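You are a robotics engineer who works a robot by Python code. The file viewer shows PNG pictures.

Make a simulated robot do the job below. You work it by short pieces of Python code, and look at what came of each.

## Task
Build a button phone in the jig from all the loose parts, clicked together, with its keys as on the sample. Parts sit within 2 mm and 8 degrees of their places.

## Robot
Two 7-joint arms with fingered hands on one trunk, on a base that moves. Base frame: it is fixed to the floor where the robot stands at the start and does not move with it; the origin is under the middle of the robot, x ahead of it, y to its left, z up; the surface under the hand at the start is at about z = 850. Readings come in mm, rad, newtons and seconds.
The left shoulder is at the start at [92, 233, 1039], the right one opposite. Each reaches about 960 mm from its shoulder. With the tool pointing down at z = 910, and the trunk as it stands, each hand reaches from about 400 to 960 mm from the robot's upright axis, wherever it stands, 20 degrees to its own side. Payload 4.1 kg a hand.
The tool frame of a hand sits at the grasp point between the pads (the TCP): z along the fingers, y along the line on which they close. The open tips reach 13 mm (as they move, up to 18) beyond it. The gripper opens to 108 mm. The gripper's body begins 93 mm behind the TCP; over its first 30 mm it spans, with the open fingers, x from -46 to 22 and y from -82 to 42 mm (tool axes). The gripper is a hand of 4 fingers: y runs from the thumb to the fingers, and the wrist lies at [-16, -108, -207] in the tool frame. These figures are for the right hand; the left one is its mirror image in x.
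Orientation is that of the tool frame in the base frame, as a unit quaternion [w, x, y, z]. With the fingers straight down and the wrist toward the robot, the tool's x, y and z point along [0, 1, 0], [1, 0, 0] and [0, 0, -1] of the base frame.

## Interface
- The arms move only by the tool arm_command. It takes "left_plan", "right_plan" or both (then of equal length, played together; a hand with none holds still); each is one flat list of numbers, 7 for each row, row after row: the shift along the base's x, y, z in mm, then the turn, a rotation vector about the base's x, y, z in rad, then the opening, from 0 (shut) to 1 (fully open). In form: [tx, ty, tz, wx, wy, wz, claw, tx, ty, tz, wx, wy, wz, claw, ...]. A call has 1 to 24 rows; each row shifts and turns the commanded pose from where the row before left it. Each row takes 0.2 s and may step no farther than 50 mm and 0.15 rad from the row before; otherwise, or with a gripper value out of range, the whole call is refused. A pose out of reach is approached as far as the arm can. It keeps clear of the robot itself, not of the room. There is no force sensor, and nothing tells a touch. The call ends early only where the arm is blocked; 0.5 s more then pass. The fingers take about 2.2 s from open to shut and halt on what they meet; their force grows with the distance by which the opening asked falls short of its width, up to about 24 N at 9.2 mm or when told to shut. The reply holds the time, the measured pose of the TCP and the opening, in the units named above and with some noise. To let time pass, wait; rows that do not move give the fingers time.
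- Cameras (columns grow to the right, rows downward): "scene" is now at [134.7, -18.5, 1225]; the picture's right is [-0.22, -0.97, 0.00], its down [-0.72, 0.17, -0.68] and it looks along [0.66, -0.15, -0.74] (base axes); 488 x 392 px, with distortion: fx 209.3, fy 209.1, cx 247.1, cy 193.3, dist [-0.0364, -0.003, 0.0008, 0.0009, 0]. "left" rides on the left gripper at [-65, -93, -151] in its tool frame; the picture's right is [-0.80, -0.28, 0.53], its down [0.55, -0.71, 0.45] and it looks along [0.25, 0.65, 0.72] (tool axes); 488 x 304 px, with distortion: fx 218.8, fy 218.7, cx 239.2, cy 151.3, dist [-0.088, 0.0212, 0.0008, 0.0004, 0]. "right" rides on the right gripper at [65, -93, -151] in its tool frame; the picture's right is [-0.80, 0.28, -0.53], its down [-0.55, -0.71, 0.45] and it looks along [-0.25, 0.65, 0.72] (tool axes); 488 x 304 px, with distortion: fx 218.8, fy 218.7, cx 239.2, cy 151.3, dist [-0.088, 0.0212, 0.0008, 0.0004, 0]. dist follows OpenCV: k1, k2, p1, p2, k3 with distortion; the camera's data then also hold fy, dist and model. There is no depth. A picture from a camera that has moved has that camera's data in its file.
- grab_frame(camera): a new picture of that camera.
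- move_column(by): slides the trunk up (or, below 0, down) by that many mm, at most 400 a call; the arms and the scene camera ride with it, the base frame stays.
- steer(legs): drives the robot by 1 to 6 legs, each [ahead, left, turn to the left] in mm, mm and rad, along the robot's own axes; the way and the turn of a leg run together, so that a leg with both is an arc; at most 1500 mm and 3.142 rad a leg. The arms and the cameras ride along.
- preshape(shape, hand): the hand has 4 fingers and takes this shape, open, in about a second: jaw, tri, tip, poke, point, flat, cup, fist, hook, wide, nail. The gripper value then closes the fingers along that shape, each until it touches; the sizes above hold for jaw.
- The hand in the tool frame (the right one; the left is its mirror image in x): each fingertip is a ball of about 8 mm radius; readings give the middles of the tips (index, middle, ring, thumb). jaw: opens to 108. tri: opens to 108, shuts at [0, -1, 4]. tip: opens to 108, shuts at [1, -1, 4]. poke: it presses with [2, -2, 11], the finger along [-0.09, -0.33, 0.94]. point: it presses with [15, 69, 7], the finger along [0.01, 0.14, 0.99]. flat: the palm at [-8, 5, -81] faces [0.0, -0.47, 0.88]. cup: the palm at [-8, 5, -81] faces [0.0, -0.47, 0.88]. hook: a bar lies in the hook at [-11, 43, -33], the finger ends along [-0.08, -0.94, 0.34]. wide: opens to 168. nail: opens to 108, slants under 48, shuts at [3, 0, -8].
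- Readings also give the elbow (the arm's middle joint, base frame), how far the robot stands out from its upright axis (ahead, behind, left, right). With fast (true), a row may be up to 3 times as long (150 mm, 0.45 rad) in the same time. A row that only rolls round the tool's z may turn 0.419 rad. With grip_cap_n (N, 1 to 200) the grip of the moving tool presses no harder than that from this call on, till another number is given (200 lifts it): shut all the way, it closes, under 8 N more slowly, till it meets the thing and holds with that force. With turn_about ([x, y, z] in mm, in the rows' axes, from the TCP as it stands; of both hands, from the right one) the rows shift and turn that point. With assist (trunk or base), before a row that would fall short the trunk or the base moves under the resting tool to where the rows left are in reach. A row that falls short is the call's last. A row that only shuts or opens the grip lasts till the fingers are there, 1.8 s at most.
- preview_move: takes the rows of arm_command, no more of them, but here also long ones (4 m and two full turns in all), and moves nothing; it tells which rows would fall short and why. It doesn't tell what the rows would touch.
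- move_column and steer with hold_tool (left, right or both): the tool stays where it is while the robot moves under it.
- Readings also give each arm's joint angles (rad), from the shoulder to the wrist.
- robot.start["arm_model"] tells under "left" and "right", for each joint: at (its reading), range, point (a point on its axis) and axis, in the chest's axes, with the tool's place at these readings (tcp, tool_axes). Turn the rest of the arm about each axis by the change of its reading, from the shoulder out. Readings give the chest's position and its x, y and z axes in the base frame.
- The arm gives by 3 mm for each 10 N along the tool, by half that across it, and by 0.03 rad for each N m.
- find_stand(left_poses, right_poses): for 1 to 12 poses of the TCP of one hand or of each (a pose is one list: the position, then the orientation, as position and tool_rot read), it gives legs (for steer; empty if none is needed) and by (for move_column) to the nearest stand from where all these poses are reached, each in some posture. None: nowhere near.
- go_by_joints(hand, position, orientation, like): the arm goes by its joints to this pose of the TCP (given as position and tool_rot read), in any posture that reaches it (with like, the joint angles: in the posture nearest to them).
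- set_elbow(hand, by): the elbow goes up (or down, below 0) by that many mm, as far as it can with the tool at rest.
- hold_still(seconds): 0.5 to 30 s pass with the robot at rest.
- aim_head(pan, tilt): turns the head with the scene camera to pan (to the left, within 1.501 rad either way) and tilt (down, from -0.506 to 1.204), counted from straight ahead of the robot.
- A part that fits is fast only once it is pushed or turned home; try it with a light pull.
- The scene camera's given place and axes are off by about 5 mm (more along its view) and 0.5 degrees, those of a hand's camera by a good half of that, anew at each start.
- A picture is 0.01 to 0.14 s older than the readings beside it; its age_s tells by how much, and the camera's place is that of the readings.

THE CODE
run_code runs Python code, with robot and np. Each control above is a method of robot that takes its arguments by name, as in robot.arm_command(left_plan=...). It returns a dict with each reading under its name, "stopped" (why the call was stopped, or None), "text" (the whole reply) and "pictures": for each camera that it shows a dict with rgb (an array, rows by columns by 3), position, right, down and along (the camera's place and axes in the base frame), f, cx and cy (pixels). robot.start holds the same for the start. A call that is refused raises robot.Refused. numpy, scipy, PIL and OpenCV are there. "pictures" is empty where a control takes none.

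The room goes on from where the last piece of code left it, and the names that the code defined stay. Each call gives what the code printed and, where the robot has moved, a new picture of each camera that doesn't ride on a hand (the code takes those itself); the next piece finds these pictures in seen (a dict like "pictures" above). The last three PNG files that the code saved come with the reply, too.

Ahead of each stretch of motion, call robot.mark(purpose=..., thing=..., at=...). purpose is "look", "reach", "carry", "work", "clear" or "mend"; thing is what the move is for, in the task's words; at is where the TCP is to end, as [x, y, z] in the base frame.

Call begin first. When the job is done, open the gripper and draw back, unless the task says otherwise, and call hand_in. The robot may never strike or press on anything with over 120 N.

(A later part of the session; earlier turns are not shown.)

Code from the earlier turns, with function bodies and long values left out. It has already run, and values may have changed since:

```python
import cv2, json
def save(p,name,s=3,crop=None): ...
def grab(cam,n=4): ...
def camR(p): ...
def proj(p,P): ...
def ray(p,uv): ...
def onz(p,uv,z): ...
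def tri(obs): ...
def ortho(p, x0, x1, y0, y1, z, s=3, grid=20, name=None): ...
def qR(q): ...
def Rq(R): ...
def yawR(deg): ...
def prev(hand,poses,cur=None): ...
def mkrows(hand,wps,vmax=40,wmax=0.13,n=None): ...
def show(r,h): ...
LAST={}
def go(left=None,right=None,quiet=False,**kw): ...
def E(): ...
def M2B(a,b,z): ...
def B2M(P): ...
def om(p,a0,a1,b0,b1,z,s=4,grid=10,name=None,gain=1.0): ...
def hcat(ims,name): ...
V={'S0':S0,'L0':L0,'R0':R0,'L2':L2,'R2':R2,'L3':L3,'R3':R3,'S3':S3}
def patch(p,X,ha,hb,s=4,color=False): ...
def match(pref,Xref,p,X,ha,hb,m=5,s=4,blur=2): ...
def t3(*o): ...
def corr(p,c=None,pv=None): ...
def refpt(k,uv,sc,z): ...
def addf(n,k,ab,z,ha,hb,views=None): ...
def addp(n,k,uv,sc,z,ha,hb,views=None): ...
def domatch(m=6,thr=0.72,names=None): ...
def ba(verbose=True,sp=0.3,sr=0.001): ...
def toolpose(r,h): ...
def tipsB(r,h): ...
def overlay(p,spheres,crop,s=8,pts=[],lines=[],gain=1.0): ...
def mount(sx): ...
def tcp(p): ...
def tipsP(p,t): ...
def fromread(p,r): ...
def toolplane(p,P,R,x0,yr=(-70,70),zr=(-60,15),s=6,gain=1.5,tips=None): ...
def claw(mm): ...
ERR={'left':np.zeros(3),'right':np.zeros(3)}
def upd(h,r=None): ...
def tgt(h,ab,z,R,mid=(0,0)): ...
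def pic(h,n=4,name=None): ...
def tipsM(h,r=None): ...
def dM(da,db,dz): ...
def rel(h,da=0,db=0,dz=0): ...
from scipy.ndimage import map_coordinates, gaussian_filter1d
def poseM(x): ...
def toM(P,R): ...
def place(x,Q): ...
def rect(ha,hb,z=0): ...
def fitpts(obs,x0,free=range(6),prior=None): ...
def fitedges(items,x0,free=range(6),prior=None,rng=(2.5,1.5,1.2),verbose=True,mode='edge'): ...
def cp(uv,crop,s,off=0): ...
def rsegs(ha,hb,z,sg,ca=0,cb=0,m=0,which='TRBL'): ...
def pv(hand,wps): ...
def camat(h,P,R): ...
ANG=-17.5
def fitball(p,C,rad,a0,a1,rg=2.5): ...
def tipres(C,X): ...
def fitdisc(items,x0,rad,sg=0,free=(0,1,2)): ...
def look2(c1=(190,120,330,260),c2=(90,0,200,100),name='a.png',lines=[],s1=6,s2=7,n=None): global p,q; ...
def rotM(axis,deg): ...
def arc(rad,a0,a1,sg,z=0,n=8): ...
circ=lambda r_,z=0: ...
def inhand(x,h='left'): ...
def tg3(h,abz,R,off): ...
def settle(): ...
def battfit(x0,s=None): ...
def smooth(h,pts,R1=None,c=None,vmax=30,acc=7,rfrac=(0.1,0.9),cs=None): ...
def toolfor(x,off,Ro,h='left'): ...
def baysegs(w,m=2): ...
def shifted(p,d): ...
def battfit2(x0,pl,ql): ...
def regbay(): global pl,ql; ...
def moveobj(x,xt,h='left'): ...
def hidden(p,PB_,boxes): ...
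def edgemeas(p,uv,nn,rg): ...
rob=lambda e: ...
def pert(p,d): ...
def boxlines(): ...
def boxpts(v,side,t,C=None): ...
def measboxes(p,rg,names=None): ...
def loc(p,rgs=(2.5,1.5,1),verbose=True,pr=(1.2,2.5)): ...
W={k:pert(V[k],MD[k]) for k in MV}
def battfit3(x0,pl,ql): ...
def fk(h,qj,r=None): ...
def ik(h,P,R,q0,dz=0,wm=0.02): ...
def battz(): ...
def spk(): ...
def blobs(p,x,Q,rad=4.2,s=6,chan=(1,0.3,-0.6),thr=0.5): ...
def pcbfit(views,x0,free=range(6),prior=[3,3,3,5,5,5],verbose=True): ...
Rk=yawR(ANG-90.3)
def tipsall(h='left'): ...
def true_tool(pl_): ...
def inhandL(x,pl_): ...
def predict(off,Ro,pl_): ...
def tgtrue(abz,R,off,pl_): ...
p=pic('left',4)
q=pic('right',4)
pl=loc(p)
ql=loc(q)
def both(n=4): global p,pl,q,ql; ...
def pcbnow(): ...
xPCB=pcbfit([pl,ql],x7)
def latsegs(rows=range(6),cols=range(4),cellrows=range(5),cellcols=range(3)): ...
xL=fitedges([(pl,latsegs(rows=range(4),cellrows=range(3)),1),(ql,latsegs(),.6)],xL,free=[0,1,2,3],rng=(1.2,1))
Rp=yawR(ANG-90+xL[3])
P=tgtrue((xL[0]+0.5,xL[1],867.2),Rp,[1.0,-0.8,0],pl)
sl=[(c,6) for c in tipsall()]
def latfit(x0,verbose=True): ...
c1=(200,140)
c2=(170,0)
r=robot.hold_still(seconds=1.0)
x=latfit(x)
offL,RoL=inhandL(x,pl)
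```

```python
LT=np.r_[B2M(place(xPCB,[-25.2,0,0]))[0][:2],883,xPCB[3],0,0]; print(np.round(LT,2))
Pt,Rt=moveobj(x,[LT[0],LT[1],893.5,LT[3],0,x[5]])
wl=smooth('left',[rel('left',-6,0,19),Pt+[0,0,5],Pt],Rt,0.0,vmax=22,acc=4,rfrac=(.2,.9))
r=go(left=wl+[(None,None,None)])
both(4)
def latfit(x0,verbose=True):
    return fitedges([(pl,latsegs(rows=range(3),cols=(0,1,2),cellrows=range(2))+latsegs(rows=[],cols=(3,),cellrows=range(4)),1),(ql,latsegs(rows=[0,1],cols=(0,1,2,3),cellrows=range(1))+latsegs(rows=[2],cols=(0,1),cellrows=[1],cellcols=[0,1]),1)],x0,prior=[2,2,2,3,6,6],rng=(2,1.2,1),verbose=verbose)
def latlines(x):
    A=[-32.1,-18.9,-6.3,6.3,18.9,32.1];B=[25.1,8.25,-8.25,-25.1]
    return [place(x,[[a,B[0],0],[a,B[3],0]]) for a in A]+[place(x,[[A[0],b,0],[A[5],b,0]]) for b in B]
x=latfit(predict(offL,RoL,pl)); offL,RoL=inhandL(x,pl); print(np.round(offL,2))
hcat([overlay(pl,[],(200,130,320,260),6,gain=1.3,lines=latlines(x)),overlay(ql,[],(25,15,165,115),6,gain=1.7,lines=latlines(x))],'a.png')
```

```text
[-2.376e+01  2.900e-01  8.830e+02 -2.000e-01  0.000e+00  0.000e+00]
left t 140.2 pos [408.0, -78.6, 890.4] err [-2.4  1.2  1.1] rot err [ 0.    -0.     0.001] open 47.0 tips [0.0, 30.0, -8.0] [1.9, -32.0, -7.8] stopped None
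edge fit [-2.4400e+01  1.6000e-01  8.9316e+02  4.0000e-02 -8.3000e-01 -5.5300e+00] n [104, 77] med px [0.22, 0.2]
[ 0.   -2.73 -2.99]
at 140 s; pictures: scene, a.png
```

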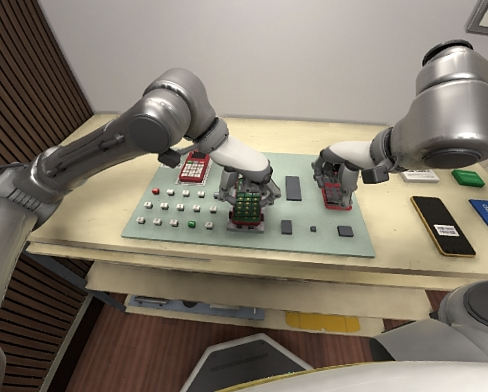

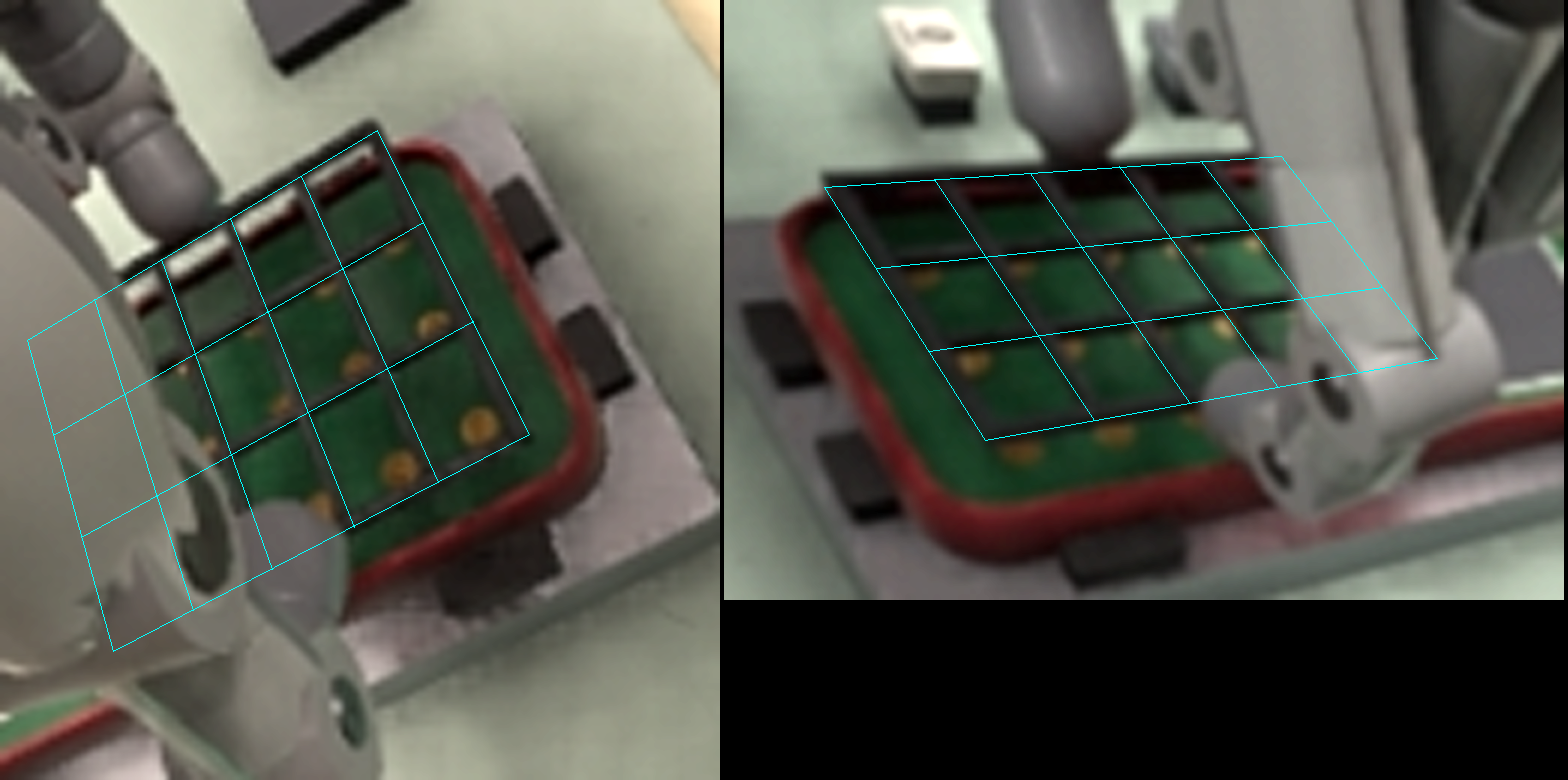

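```python
r=go(left=[(rel('left',0.2,-0.2,-4),None,0.0,4),(rel('left',0.2,-0.2,-6.2),None,0.0,2.2),(None,None,None)])
both(3); x=latfit(predict(offL,RoL,pl)); print(np.round(B2M(true_tool(pl)[0]),1))
d=np.array([LT[0]-0.5,LT[1]-0.3])-x[:2]
if np.linalg.norm(d)>0.7:
    r=go(left=[(rel('left',d[0],d[1],0),None,0.0,2),(None,None,None)]); both(3); x=latfit(predict(offL,RoL,pl))
robot.mark(purpose='clear',thing='key frame',at=[float(v) for v in M2B(-24,0,900)])
r=go(left=[(rel('left',0,0,1),None,52/108),(rel('left',0,0,3.5),None,55/108),(rel('left',0,0,16),None,None,7),(None,None,None)])
both(6)
hcat([om(x_,-65,25,-32,32,zz,7,5,gain=g) for x_,g,zz in ((pl,1.5,884),(ql,1.9,884),(corr(grab('scene',6)),1.3,884))],'a.png')
```

```text
left t 141.1 pos [409.6, -78.9, 884.4] err [-0.9  1.2  1.3] rot err [-0.002 -0.002  0.001] open 46.5 tips [0.0, 30.0, -8.0] [1.7, -32.2, -9.2] stopped None
edge fit [-2.3700e+01 -4.3000e-01  8.8687e+02 -5.3000e-01  4.0000e-02 -6.7700e+00] n [109, 79] med px [0.12, 0.24]
[-23.8  -3.1 884. ]
left t 142.6 pos [409.0, -79.5, 900.9] err [-1.5  0.6  1.8] rot err [ 0.003  0.001 -0.001] open 54.9 tips [0.6, 34.2, -5.2] [2.6, -34.6, -5.4] stopped None
at 143 s; pictures: scene, a.png
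```

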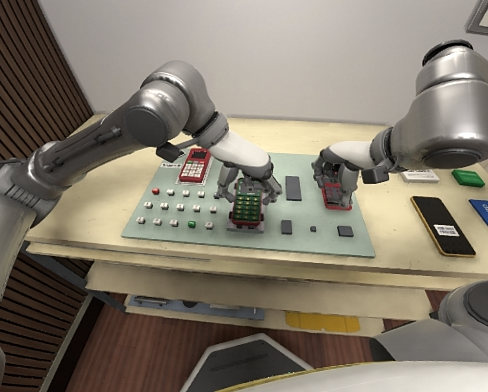

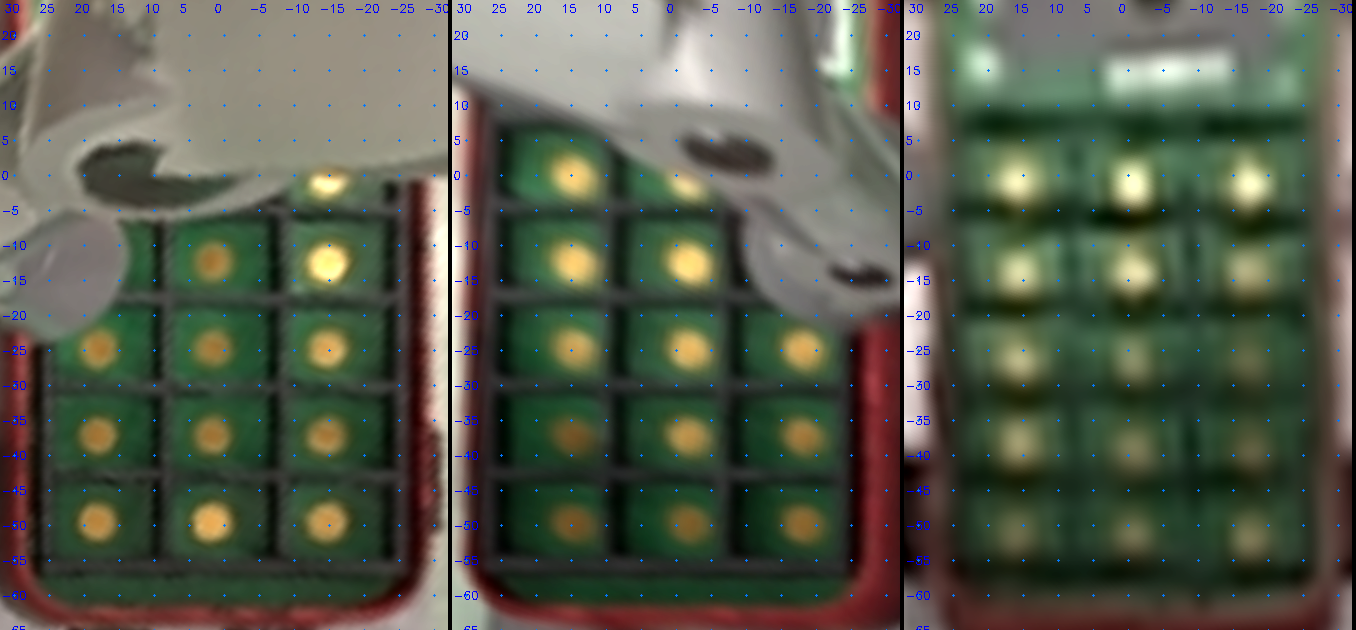

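```python
def latsil(x0):
    "fit by the far top edges of the bars, w = half width"
    A=[-32.1,-18.9,-6.3,6.3,18.9,32.1];B=[25.1,8.25,-8.25,-25.1];w=0.7
    def sg(sb,rows,cellrows,cols=(1,2)):
        S=[]
        for i in rows:
            for j in range(3): S.append(([A[i]+w,B[j]-4,0],[A[i]+w,B[j+1]+4,0],0))
        for j in cols:
            for i in cellrows: S.append(([A[i]+2.5,B[j]+sb*w,0],[A[i+1]-3,B[j]+sb*w,0],0))
        return S
    return fitedges([(pl,sg(-1,[0,1,2],[0,1]),1),(ql,sg(1,[0,1,2],[0,1]),1)],x0,free=[0,1,2,3],rng=(1.2,1,.8))
xl=latsil([-24.2,0.2,885,-.2,0,0])
robot.mark(purpose='work',thing='key frame',at=[float(v) for v in M2B(-18,0,883)])
P=tgtrue((xl[0]+6.3,xl[1],885),Rk,[0,-0.3,0],pl)+[0,0,0.7]
r=go(left=[(P+[0,0,12],Rk,27/108),(P+[0,0,2],None,None,5),(P+[0,0,-2],None,None,2),(P+[0,0,-5.5],None,None,1.2),(None,None,None)],grip_cap_n=200)
both(3); print(np.round(B2M(true_tool(pl)[0]),1)); xl2=latsil(xl-[0,0,1,0,0,0])
hcat([om(x_,-65,25,-32,32,zz,7,5,gain=g) for x_,g,zz in ((pl,1.5,883.6),(ql,1.9,883.6))],'a.png')
```

```text
edge fit [-22.41   5.22 878.5   -0.93   0.     0.  ] n [41, 49] med px [0.19, 0.28]
left t 144.6 pos [419.4, -75.1, 883.4] err [-1.3 -0.1  4.1] rot err [-0.005  0.005 -0.001] open 27.8 tips [-1.3, 21.2, -8.0] [-0.3, -22.3, -9.4] stopped None
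[-15.7   4.4 882.8]
edge fit [-22.21   4.47 877.74  -0.99   0.     0.  ] n [58, 39] med px [0.22, 0.27]
at 145 s; pictures: scene, a.png
```

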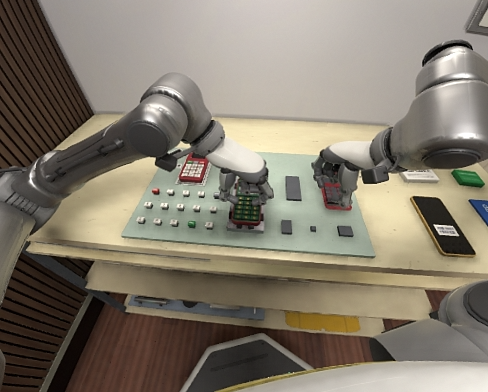

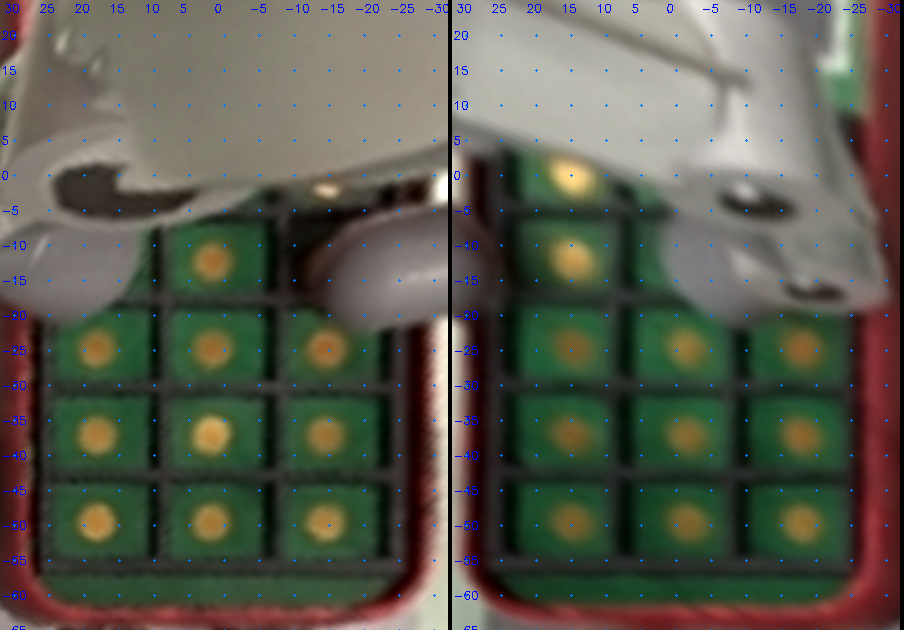

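```python
S=corr(grab('scene'))
save(S,'scene.png',2)
ims=[om(v,135,205,185,260,864.5,s=6) for v in (V['R3'],V['L2'],V['L0'])]
hcat(ims,'disp.png')
ims=[om(v,135,205,185,260,864.5,s=6) for v in (S,V['L3'],V['L4'])]
hcat(ims,'disp2.png')
for k in V: print(k,np.round(B2M(V[k]['position'])))
```

```text
S0 [-302.  -25. 1227.]
L0 [  10.  312. 1338.]
R0 [  25.  -94. 1270.]
L2 [ -70.  298. 1182.]
R2 [ -40.  -19. 1149.]
L3 [ -18.  319. 1078.]
R3 [  -7.   62. 1084.]
S3 [-303.  -25. 1229.]
L4 [ -16.  313. 1021.]
L6 [ -83.   93. 1060.]
R6 [-103. -154. 1055.]
L7 [  26.   90. 1043.]
R7 [-102. -154. 1055.]
L8 [ -87.  -20. 1027.]
R8 [-102. -154. 1055.]
L9 [  -6.  316. 1031.]
at 145 s; pictures: scene.png, disp.png, disp2.png
```

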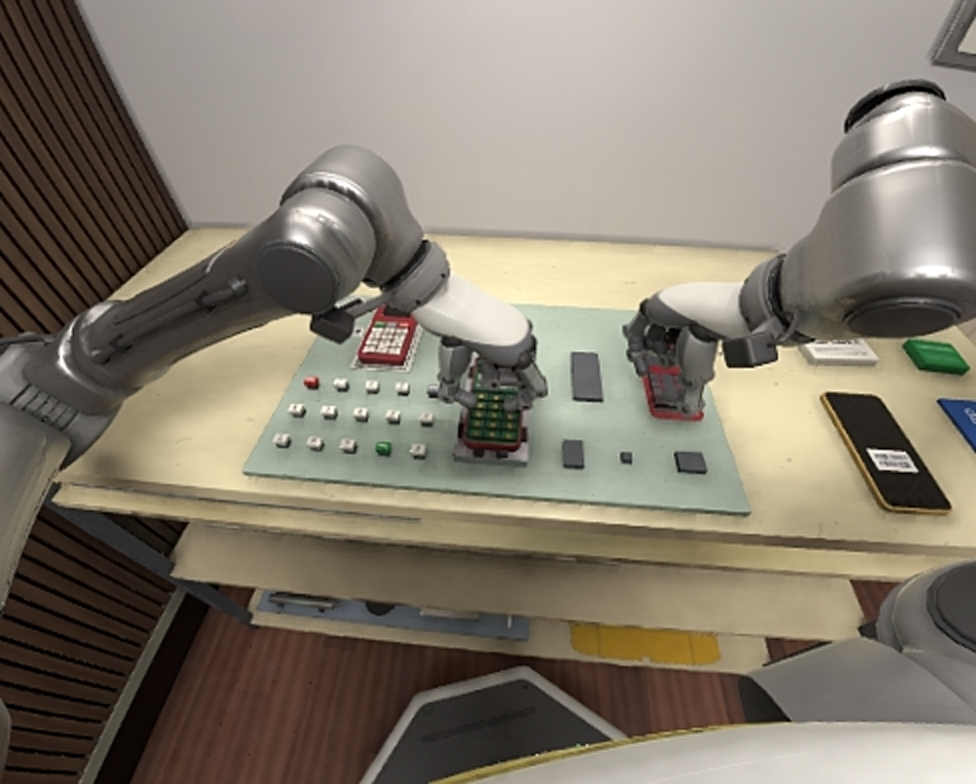

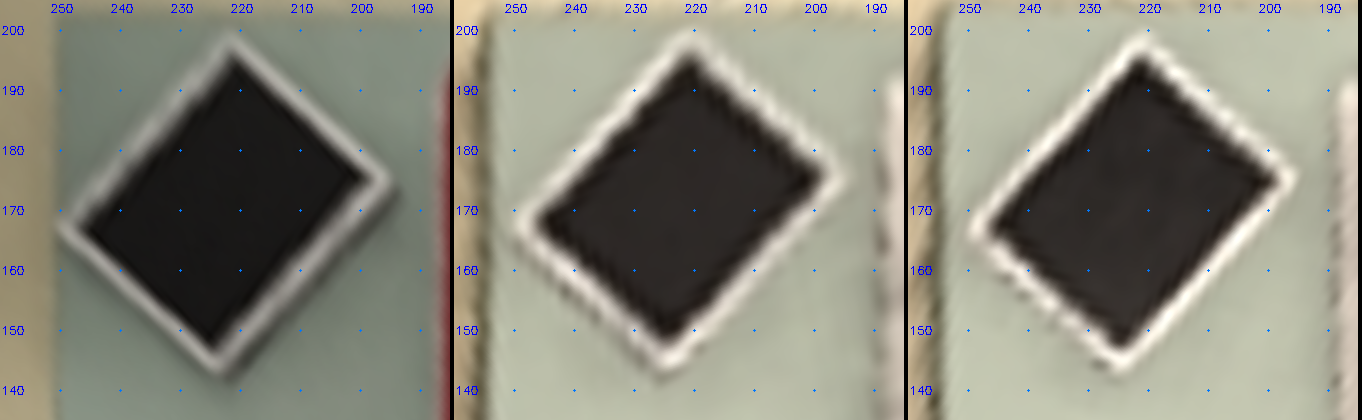

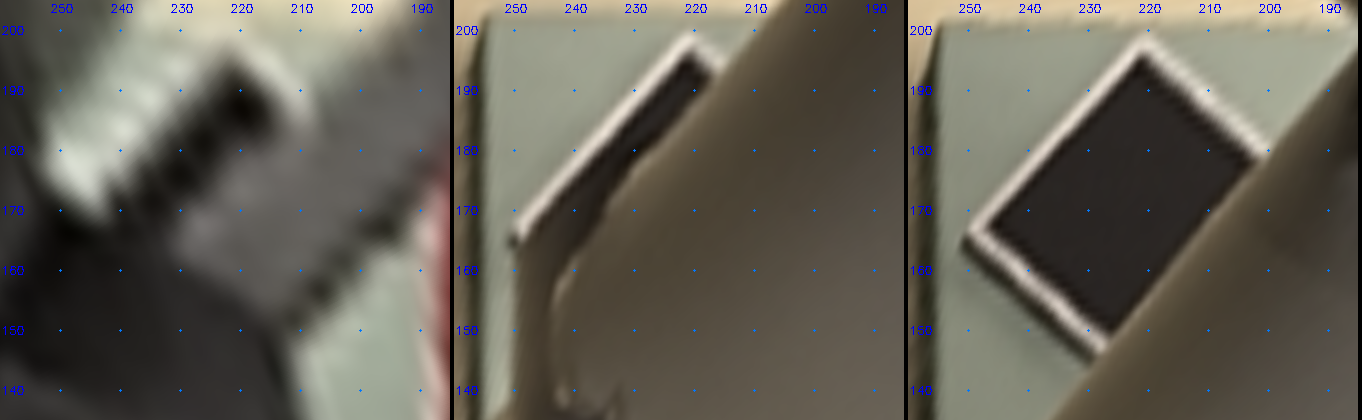

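```python
P=rel('left',6,0,30)
robot.mark(purpose='clear',thing='key frame',at=P.tolist())
go(left=[(rel('left',0,0,8),None,None,8),(P,None,None,12)])
both(6)
W['L12']=pl;W['R12']=ql
ims=[om(v,-70,70,-36,36,883.8,s=6,gain=1.3) for v in (pl,ql)]
hcat(ims,'a.png')
save(p,'l.png',2);save(q,'r.png',2)
print(B2M(true_tool(pl)[0]))
```

```text
left t 145.6 pos [424.5, -77.3, 912.3] err [-1.9 -0.5  3. ] rot err [-0.003  0.005 -0.001] open 26.9 tips [-1.0, 21.7, -6.6] [-0.3, -22.3, -9.4] stopped None
[-10.30115996   3.6821695  910.6715035 ]
at 146 s; pictures: scene, a.png, l.png, r.png
```

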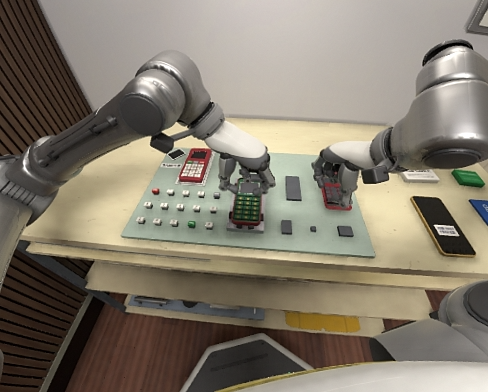

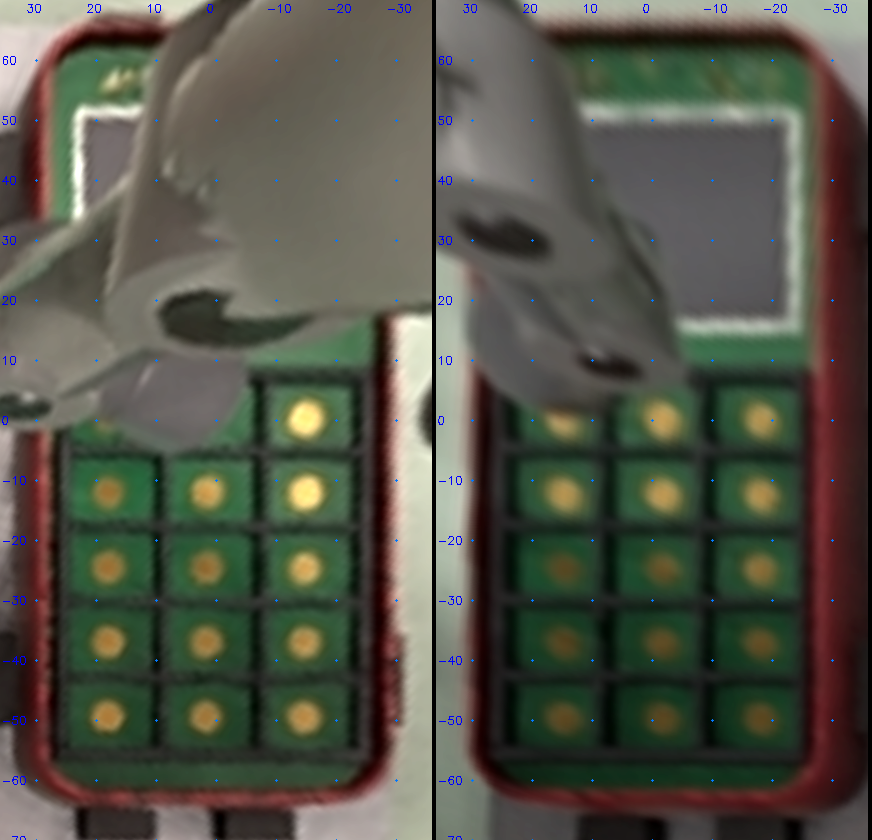

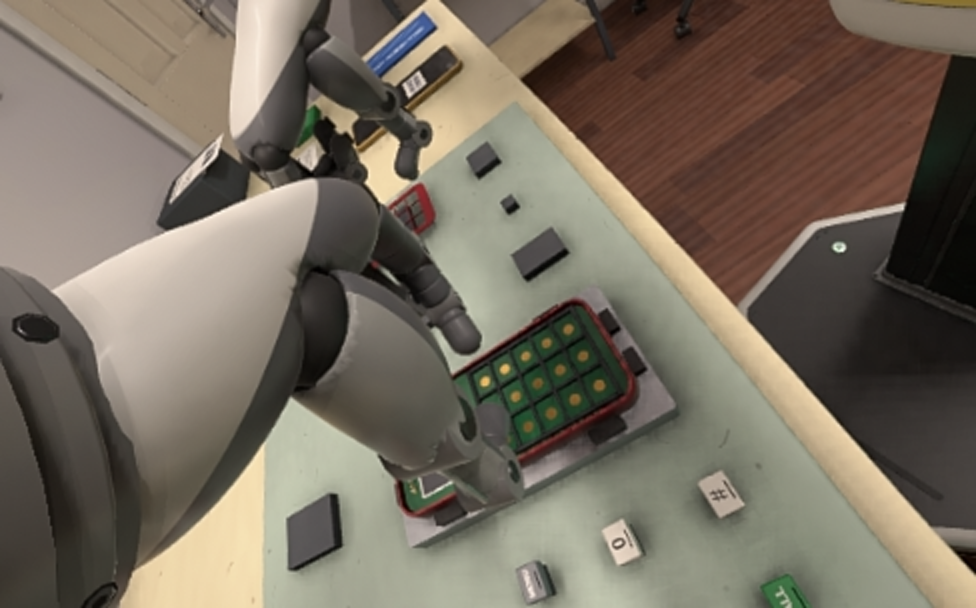

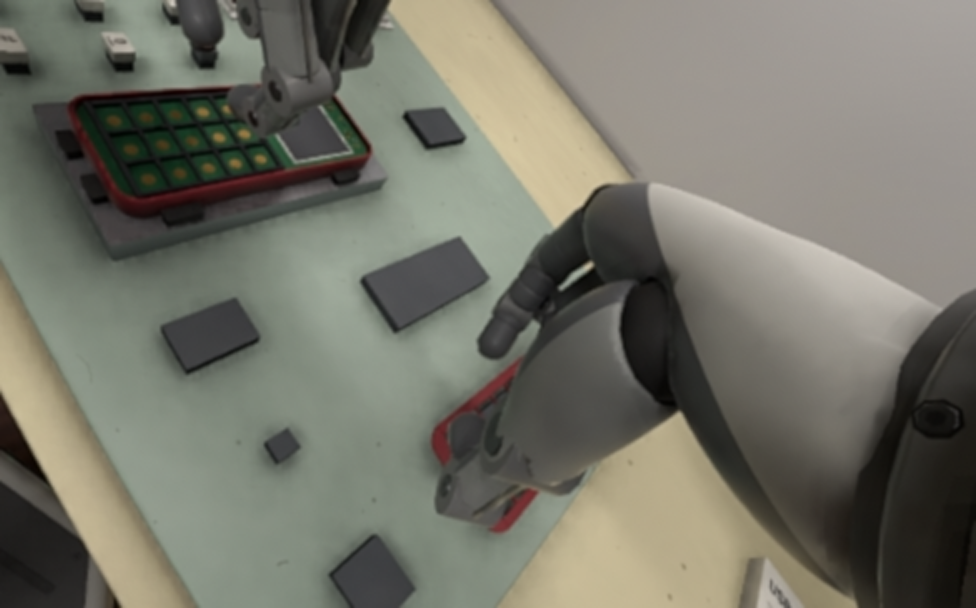

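```python
def prof_b(v,a0,a1,z,ch=1):
    Bs=np.arange(-30,30,.1);As=np.arange(a0,a1,.3)
    AA,BB=np.meshgrid(As,Bs,indexing='ij'); uv=proj(v,M2B(AA,BB,z)).astype(np.float32)
    im=cv2.remap(v['rgb'].astype(np.float32),uv[...,0],uv[...,1],cv2.INTER_CUBIC).mean(0)
    return Bs,im[:,1]-.5*(im[:,0]+im[:,2])
def edges(Bs,g):
    d=gaussian_filter1d(g,3,order=1)
    out=[]
    for c in (24.9,8.4,-8.1,-24.6):
        m=(Bs>c-4.5)&(Bs<c+4.5)
        out.append((round(Bs[m][d[m].argmin()],1),round(Bs[m][d[m].argmax()],1)))
    return [(float(a),float(b)) for a,b in out]
for k in ['L10','L11','L12','R10','R11','R12']:
    v=W[k];C=B2M(v['position'])
    print(k,np.round(C),'k',round((C[1])/(C[2]-882),2))
    for a in (-45.3,-20.2):
        print('   ',edges(*prof_b(v,a-.6,a+.6,881.6)))
ims=[om(W[k],-65,20,-32,32,881.6,s=6,gain=1.8) for k in ('R10','R11','R12')]
hcat(ims,'a.png')
ims=[om(W[k],-65,20,-32,32,881.6,s=6,gain=1.3) for k in ('L10','L11','L12')]
hcat(ims,'b.png')
```

```text
L10 [ -15.   88. 1070.] k 0.47
    [(26.0, 29.3), (4.1, 6.0), (-6.4, -8.3), (-27.2, -23.8)]
    [(26.1, 29.2), (9.6, 8.5), (-3.7, -9.6), (-27.5, -23.8)]
L11 [  84.  101. 1058.] k 0.57
    [(27.1, 29.3), (10.1, 3.9), (-6.3, -12.6), (-23.7, -28.3)]
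    [(26.9, 29.3), (11.5, 4.2), (-6.2, -12.6), (-21.4, -28.6)]
L12 [ -73.  101. 1063.] k 0.56
    [(27.0, 29.3), (6.5, 9.6), (-10.2, -6.7), (-20.2, -28.8)]
    [(23.3, 29.3), (6.1, 9.3), (-10.5, -7.2), (-20.2, -24.0)]
R10 [-102. -154. 1055.] k -0.89
    [(23.9, 27.5), (12.8, 4.2), (-8.1, -11.1), (-28.6, -24.0)]
    [(23.4, 27.2), (12.8, 9.7), (-12.6, -5.2), (-27.8, -23.0)]
R11 [-103. -153. 1056.] k -0.88
    [(28.3, 20.4), (9.2, 4.8), (-4.1, -12.6), (-29.1, -25.0)]
    [(28.2, 20.4), (10.6, 3.9), (-3.7, -12.6), (-29.1, -25.0)]
R12 [-102. -153. 1056.] k -0.88
    [(25.7, 20.4), (7.9, 12.6), (-8.3, -4.9), (-29.1, -25.0)]
    [(25.2, 20.4), (8.3, 12.3), (-9.0, -5.2), (-28.5, -24.9)]
at 146 s; pictures: a.png, b.png
```

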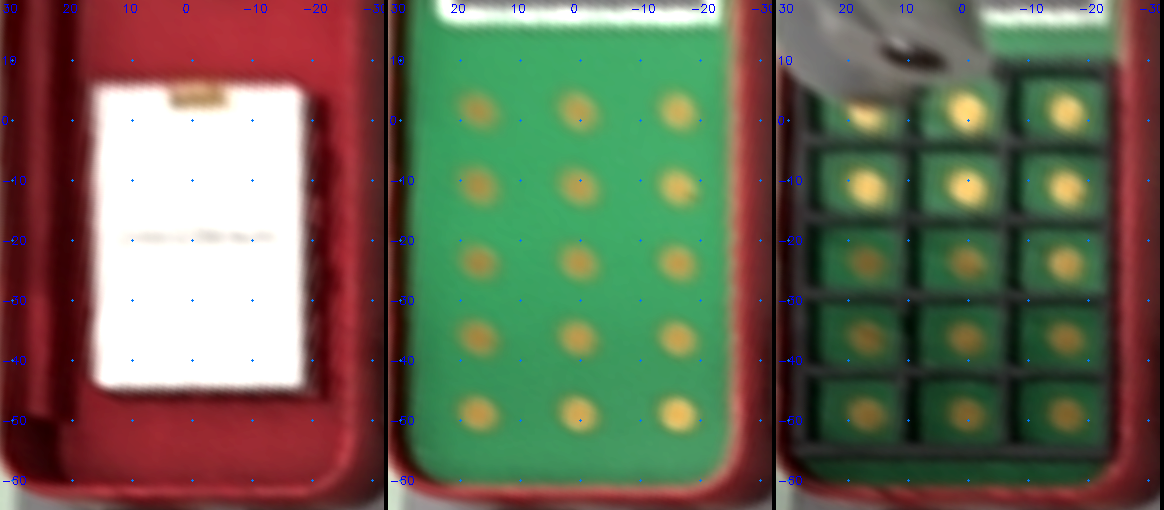

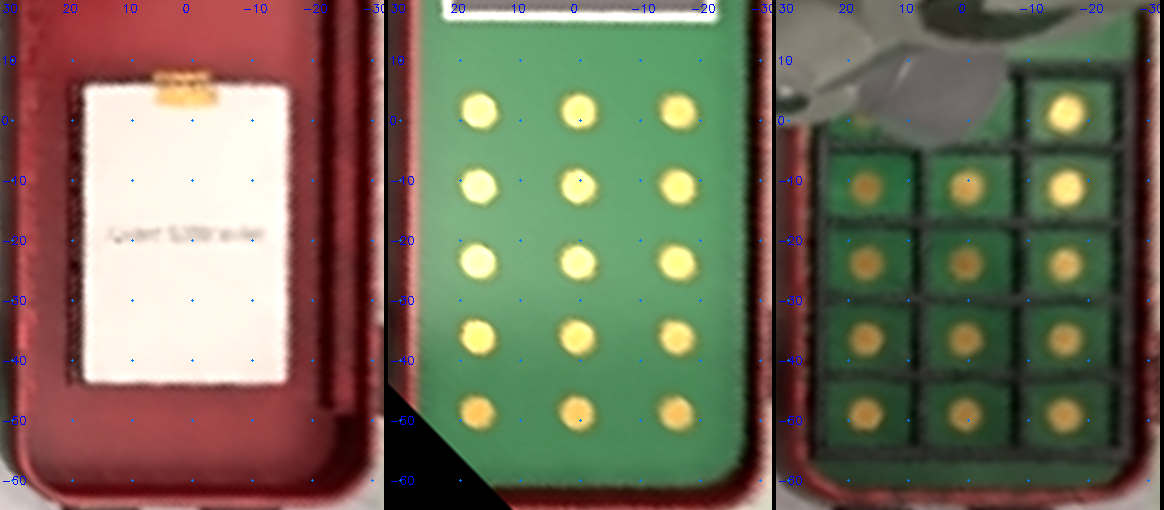

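```python
x0=np.array([171.2,222.4,864.5,47.8,0,0])
segs=rsegs(15.6,19.5,0,1,m=2)
xD=fitedges([(V[k],segs,1) for k in ('R3','L2','L0')],x0,free=[0,1,2,3],prior=[3,3,2,5,5,5])
ims=[]
for k in ('R3','L2','L4'):
    v=V[k];uv=proj(v,M2B(*xD[:3])).astype(int);crop=[max(0,uv[0]-28),max(0,uv[1]-28),uv[0]+28,uv[1]+28]
    ims.append(overlay(v,[],crop,8,lines=[place(xD,rect(15.6,19.5)),place(xD,rect(17.8,21.8))]))
hcat(ims,'a.png')
Rd=yawR(ANG-90+xD[3])
print(pv('left',[(M2B(100,120,915),yawR(-85),None),(M2B(171,222,895),Rd,None),(M2B(171,222,859),Rd,None)]))
```

```text
edge fit [171.06 222.71 864.59  47.9    0.     0.  ] n [71, 38, 45] med px [0.19, 0.1, 0.1]
every row is in reach
left fingertips at the last pose, as now bent (base frame): [[670.0, 57.0, 867.0], [666.0, 84.0, 911.0], [680.0, 97.0, 919.0], [649.0, 95.0, 869.0]]
at 146 s; pictures: scene, a.png
```

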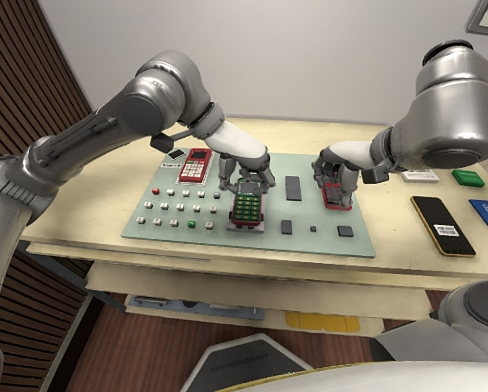

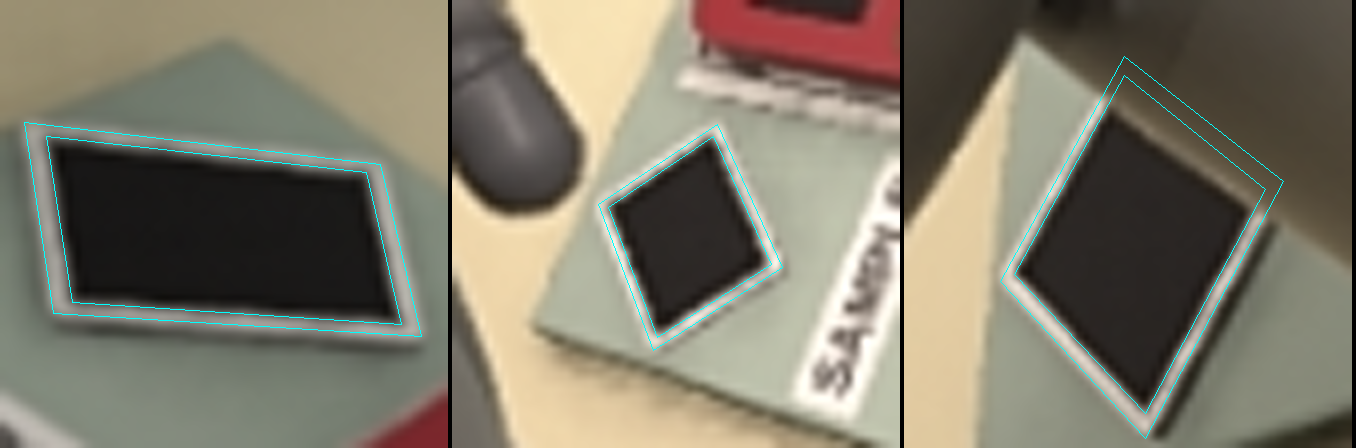

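```python
ERR['left']=np.array([-1.,0.,0.8])
Pd=tg3('left',(171.06,222.7,880),Rd,[-1.0,-0.7,0])
robot.mark(purpose='reach',thing='display',at=M2B(171,222.7,860.5).tolist())
go(left=smooth('left',[M2B(60,100,920),Pd+[0,0,30],Pd],Rd,48/108,vmax=42,acc=9,rfrac=(0.05,0.85)))
p=pic('left',6);q=pic('right',4)
save(p,'l.png',2)
print(tipsM('left'),B2M(LAST['r']['left_position']))
x=fitedges([(p,rsegs(15.6,19.5,0,1,m=2,which='RB'),1)],xD,free=[0,1,3],prior=[3,3,2,5,5,5])
uv=proj(p,M2B(*xD[:3])).astype(int);crop=[uv[0]-60,uv[1]-60,uv[0]+60,min(304,uv[1]+60)]
T=tipsall()
hcat([overlay(p,[(T[0],6.5),(T[3],6.5)],crop,7,lines=[place(xD,rect(15.6,19.5)),place(xD,rect(17.6,21.6))])],'a.png')
```

```text
left t 148.7 pos [662.7, 76.6, 880.4] err [-1.8  0.1  1.2] rot err [-0.001  0.002 -0.   ] open 47.5 tips [0.5, 31.1, -7.9] [1.5, -32.7, -9.3] stopped None
[[194.9 202.4 888.3]
 [148.2 245.9 889.7]] [171.47797503 222.83178856 880.4       ]
edge fit [170.47 221.98 864.59  47.67   0.     0.  ] n [40] med px [0.01]
at 149 s; pictures: scene, l.png, a.png
```

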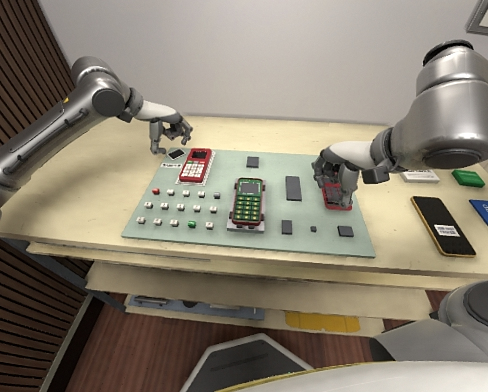

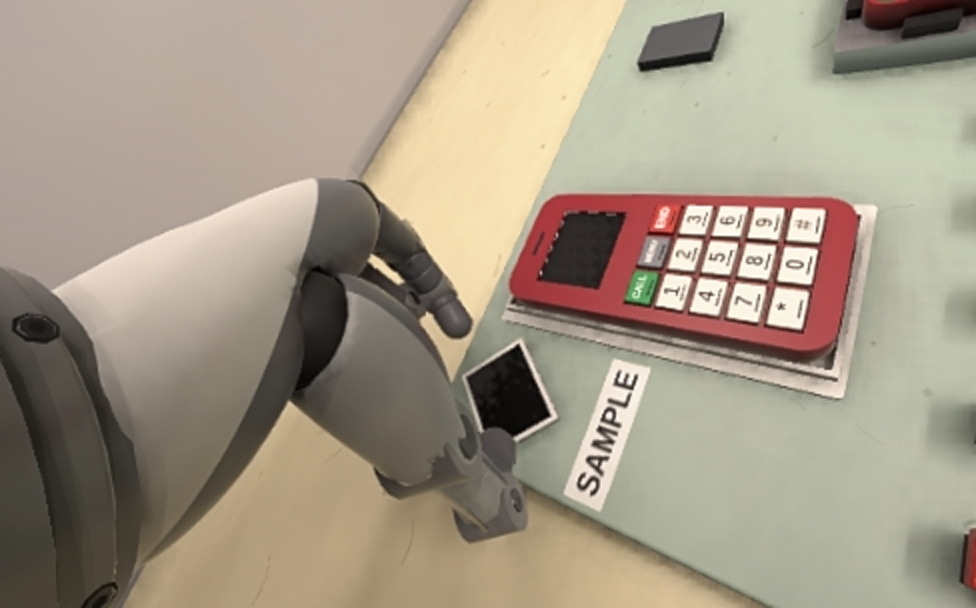

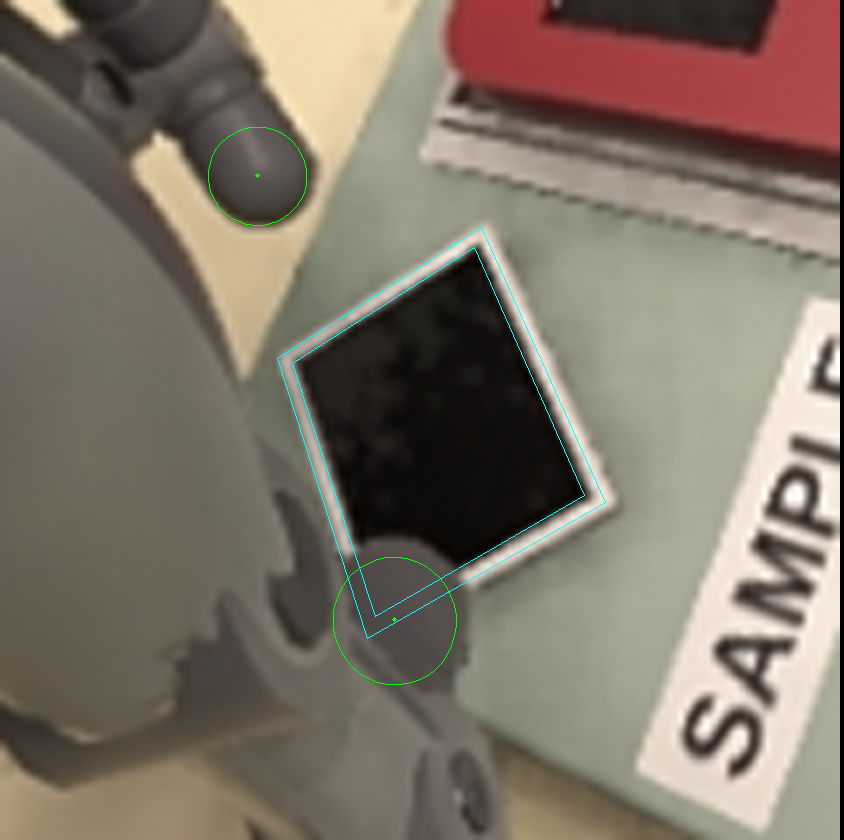

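```python
P1=rel('left',-2.8,-4.0,0)
go(left=[(np.r_[P1[:2],870],None,None,10),(np.r_[P1[:2],863],None,None,7),(np.r_[P1[:2],859],None,None,2)])
p=pic('left',6)
print(tipsM('left'),B2M(LAST['r']['left_position']))
x=fitedges([(p,rsegs(15.6,19.5,0,1,m=2,which='RB'),1)],x,free=[0,1,3],prior=[3,3,2,5,5,5])
crop=[190,120,310,260]
T=tipsall()
hcat([overlay(p,[(T[0],6.5),(T[3],6.5)],crop,6,lines=[place(x,rect(15.6,19.5)),place(x,rect(17.6,21.6))])],'a.png')
save(p,'l.png',2)
```

```text
left t 150.0 pos [658.3, 73.5, 860.6] err [-2.3 -0.   1.6] rot err [-0.004 -0.001 -0.   ] open 47.5 tips [0.5, 31.1, -7.9] [1.5, -32.7, -9.3] stopped None
[[191.6 198.1 868.6]
 [144.9 241.6 869.8]] [168.21380842 218.55216049 860.6       ]
edge fit [169.73 222.36 864.59  47.88   0.     0.  ] n [40] med px [0.09]
at 150 s; pictures: scene, a.png, l.png
```

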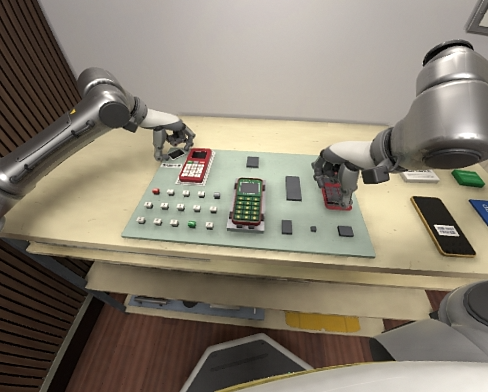

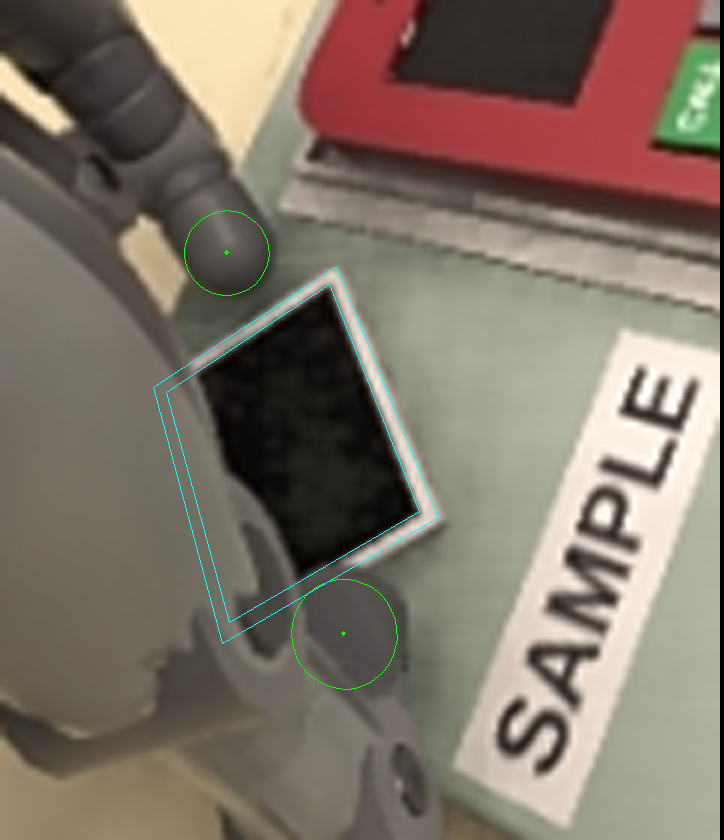

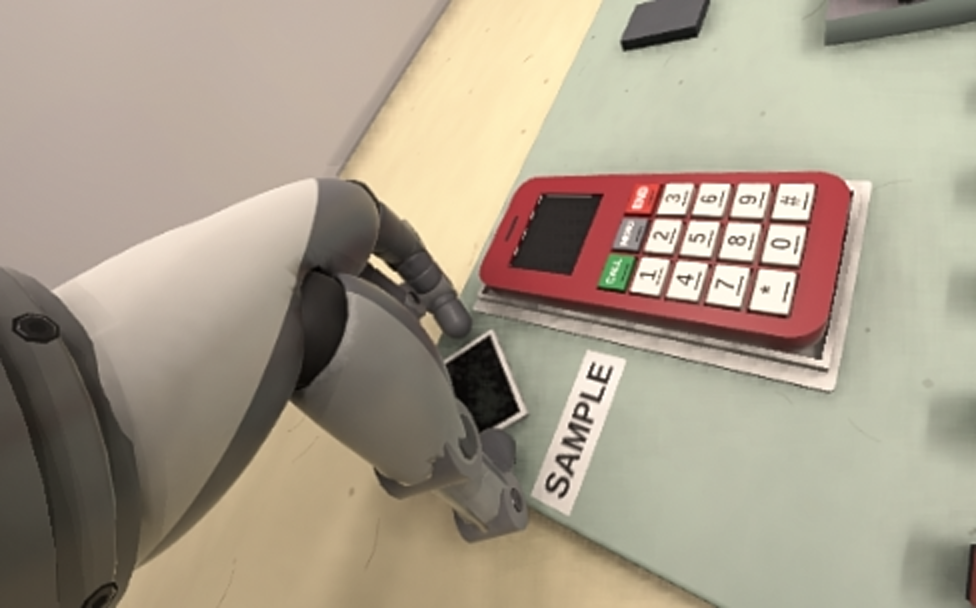

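```python
go(left=[(rel('left',0,0,-1.2),None,None,2),(None,None,0),(None,None,0),(None,None,0),(None,None,0)],grip_cap_n=5)
p=pic('left',6)
print(tipsM('left'),B2M(LAST['r']['left_position']))
T=tipsall()
hcat([overlay(p,[(T[0],6.5),(T[3],6.5)],crop,6,lines=[place(x,rect(15.6,19.5)),place(x,rect(17.6,21.6))])],'a.png')
```

```text
left t 151.4 pos [658.8, 73.7, 860.3] err [-1.8  0.2  2.5] rot err [-0.004 -0.001 -0.   ] open 38.2 tips [-1.0, 27.2, -7.8] [1.3, -25.1, -9.0] stopped None
[[188.1 199.9 868.2]
 [150.9 236.7 869.2]] [168.63052574 218.89325678 860.3       ]
at 151 s; pictures: scene, a.png
```

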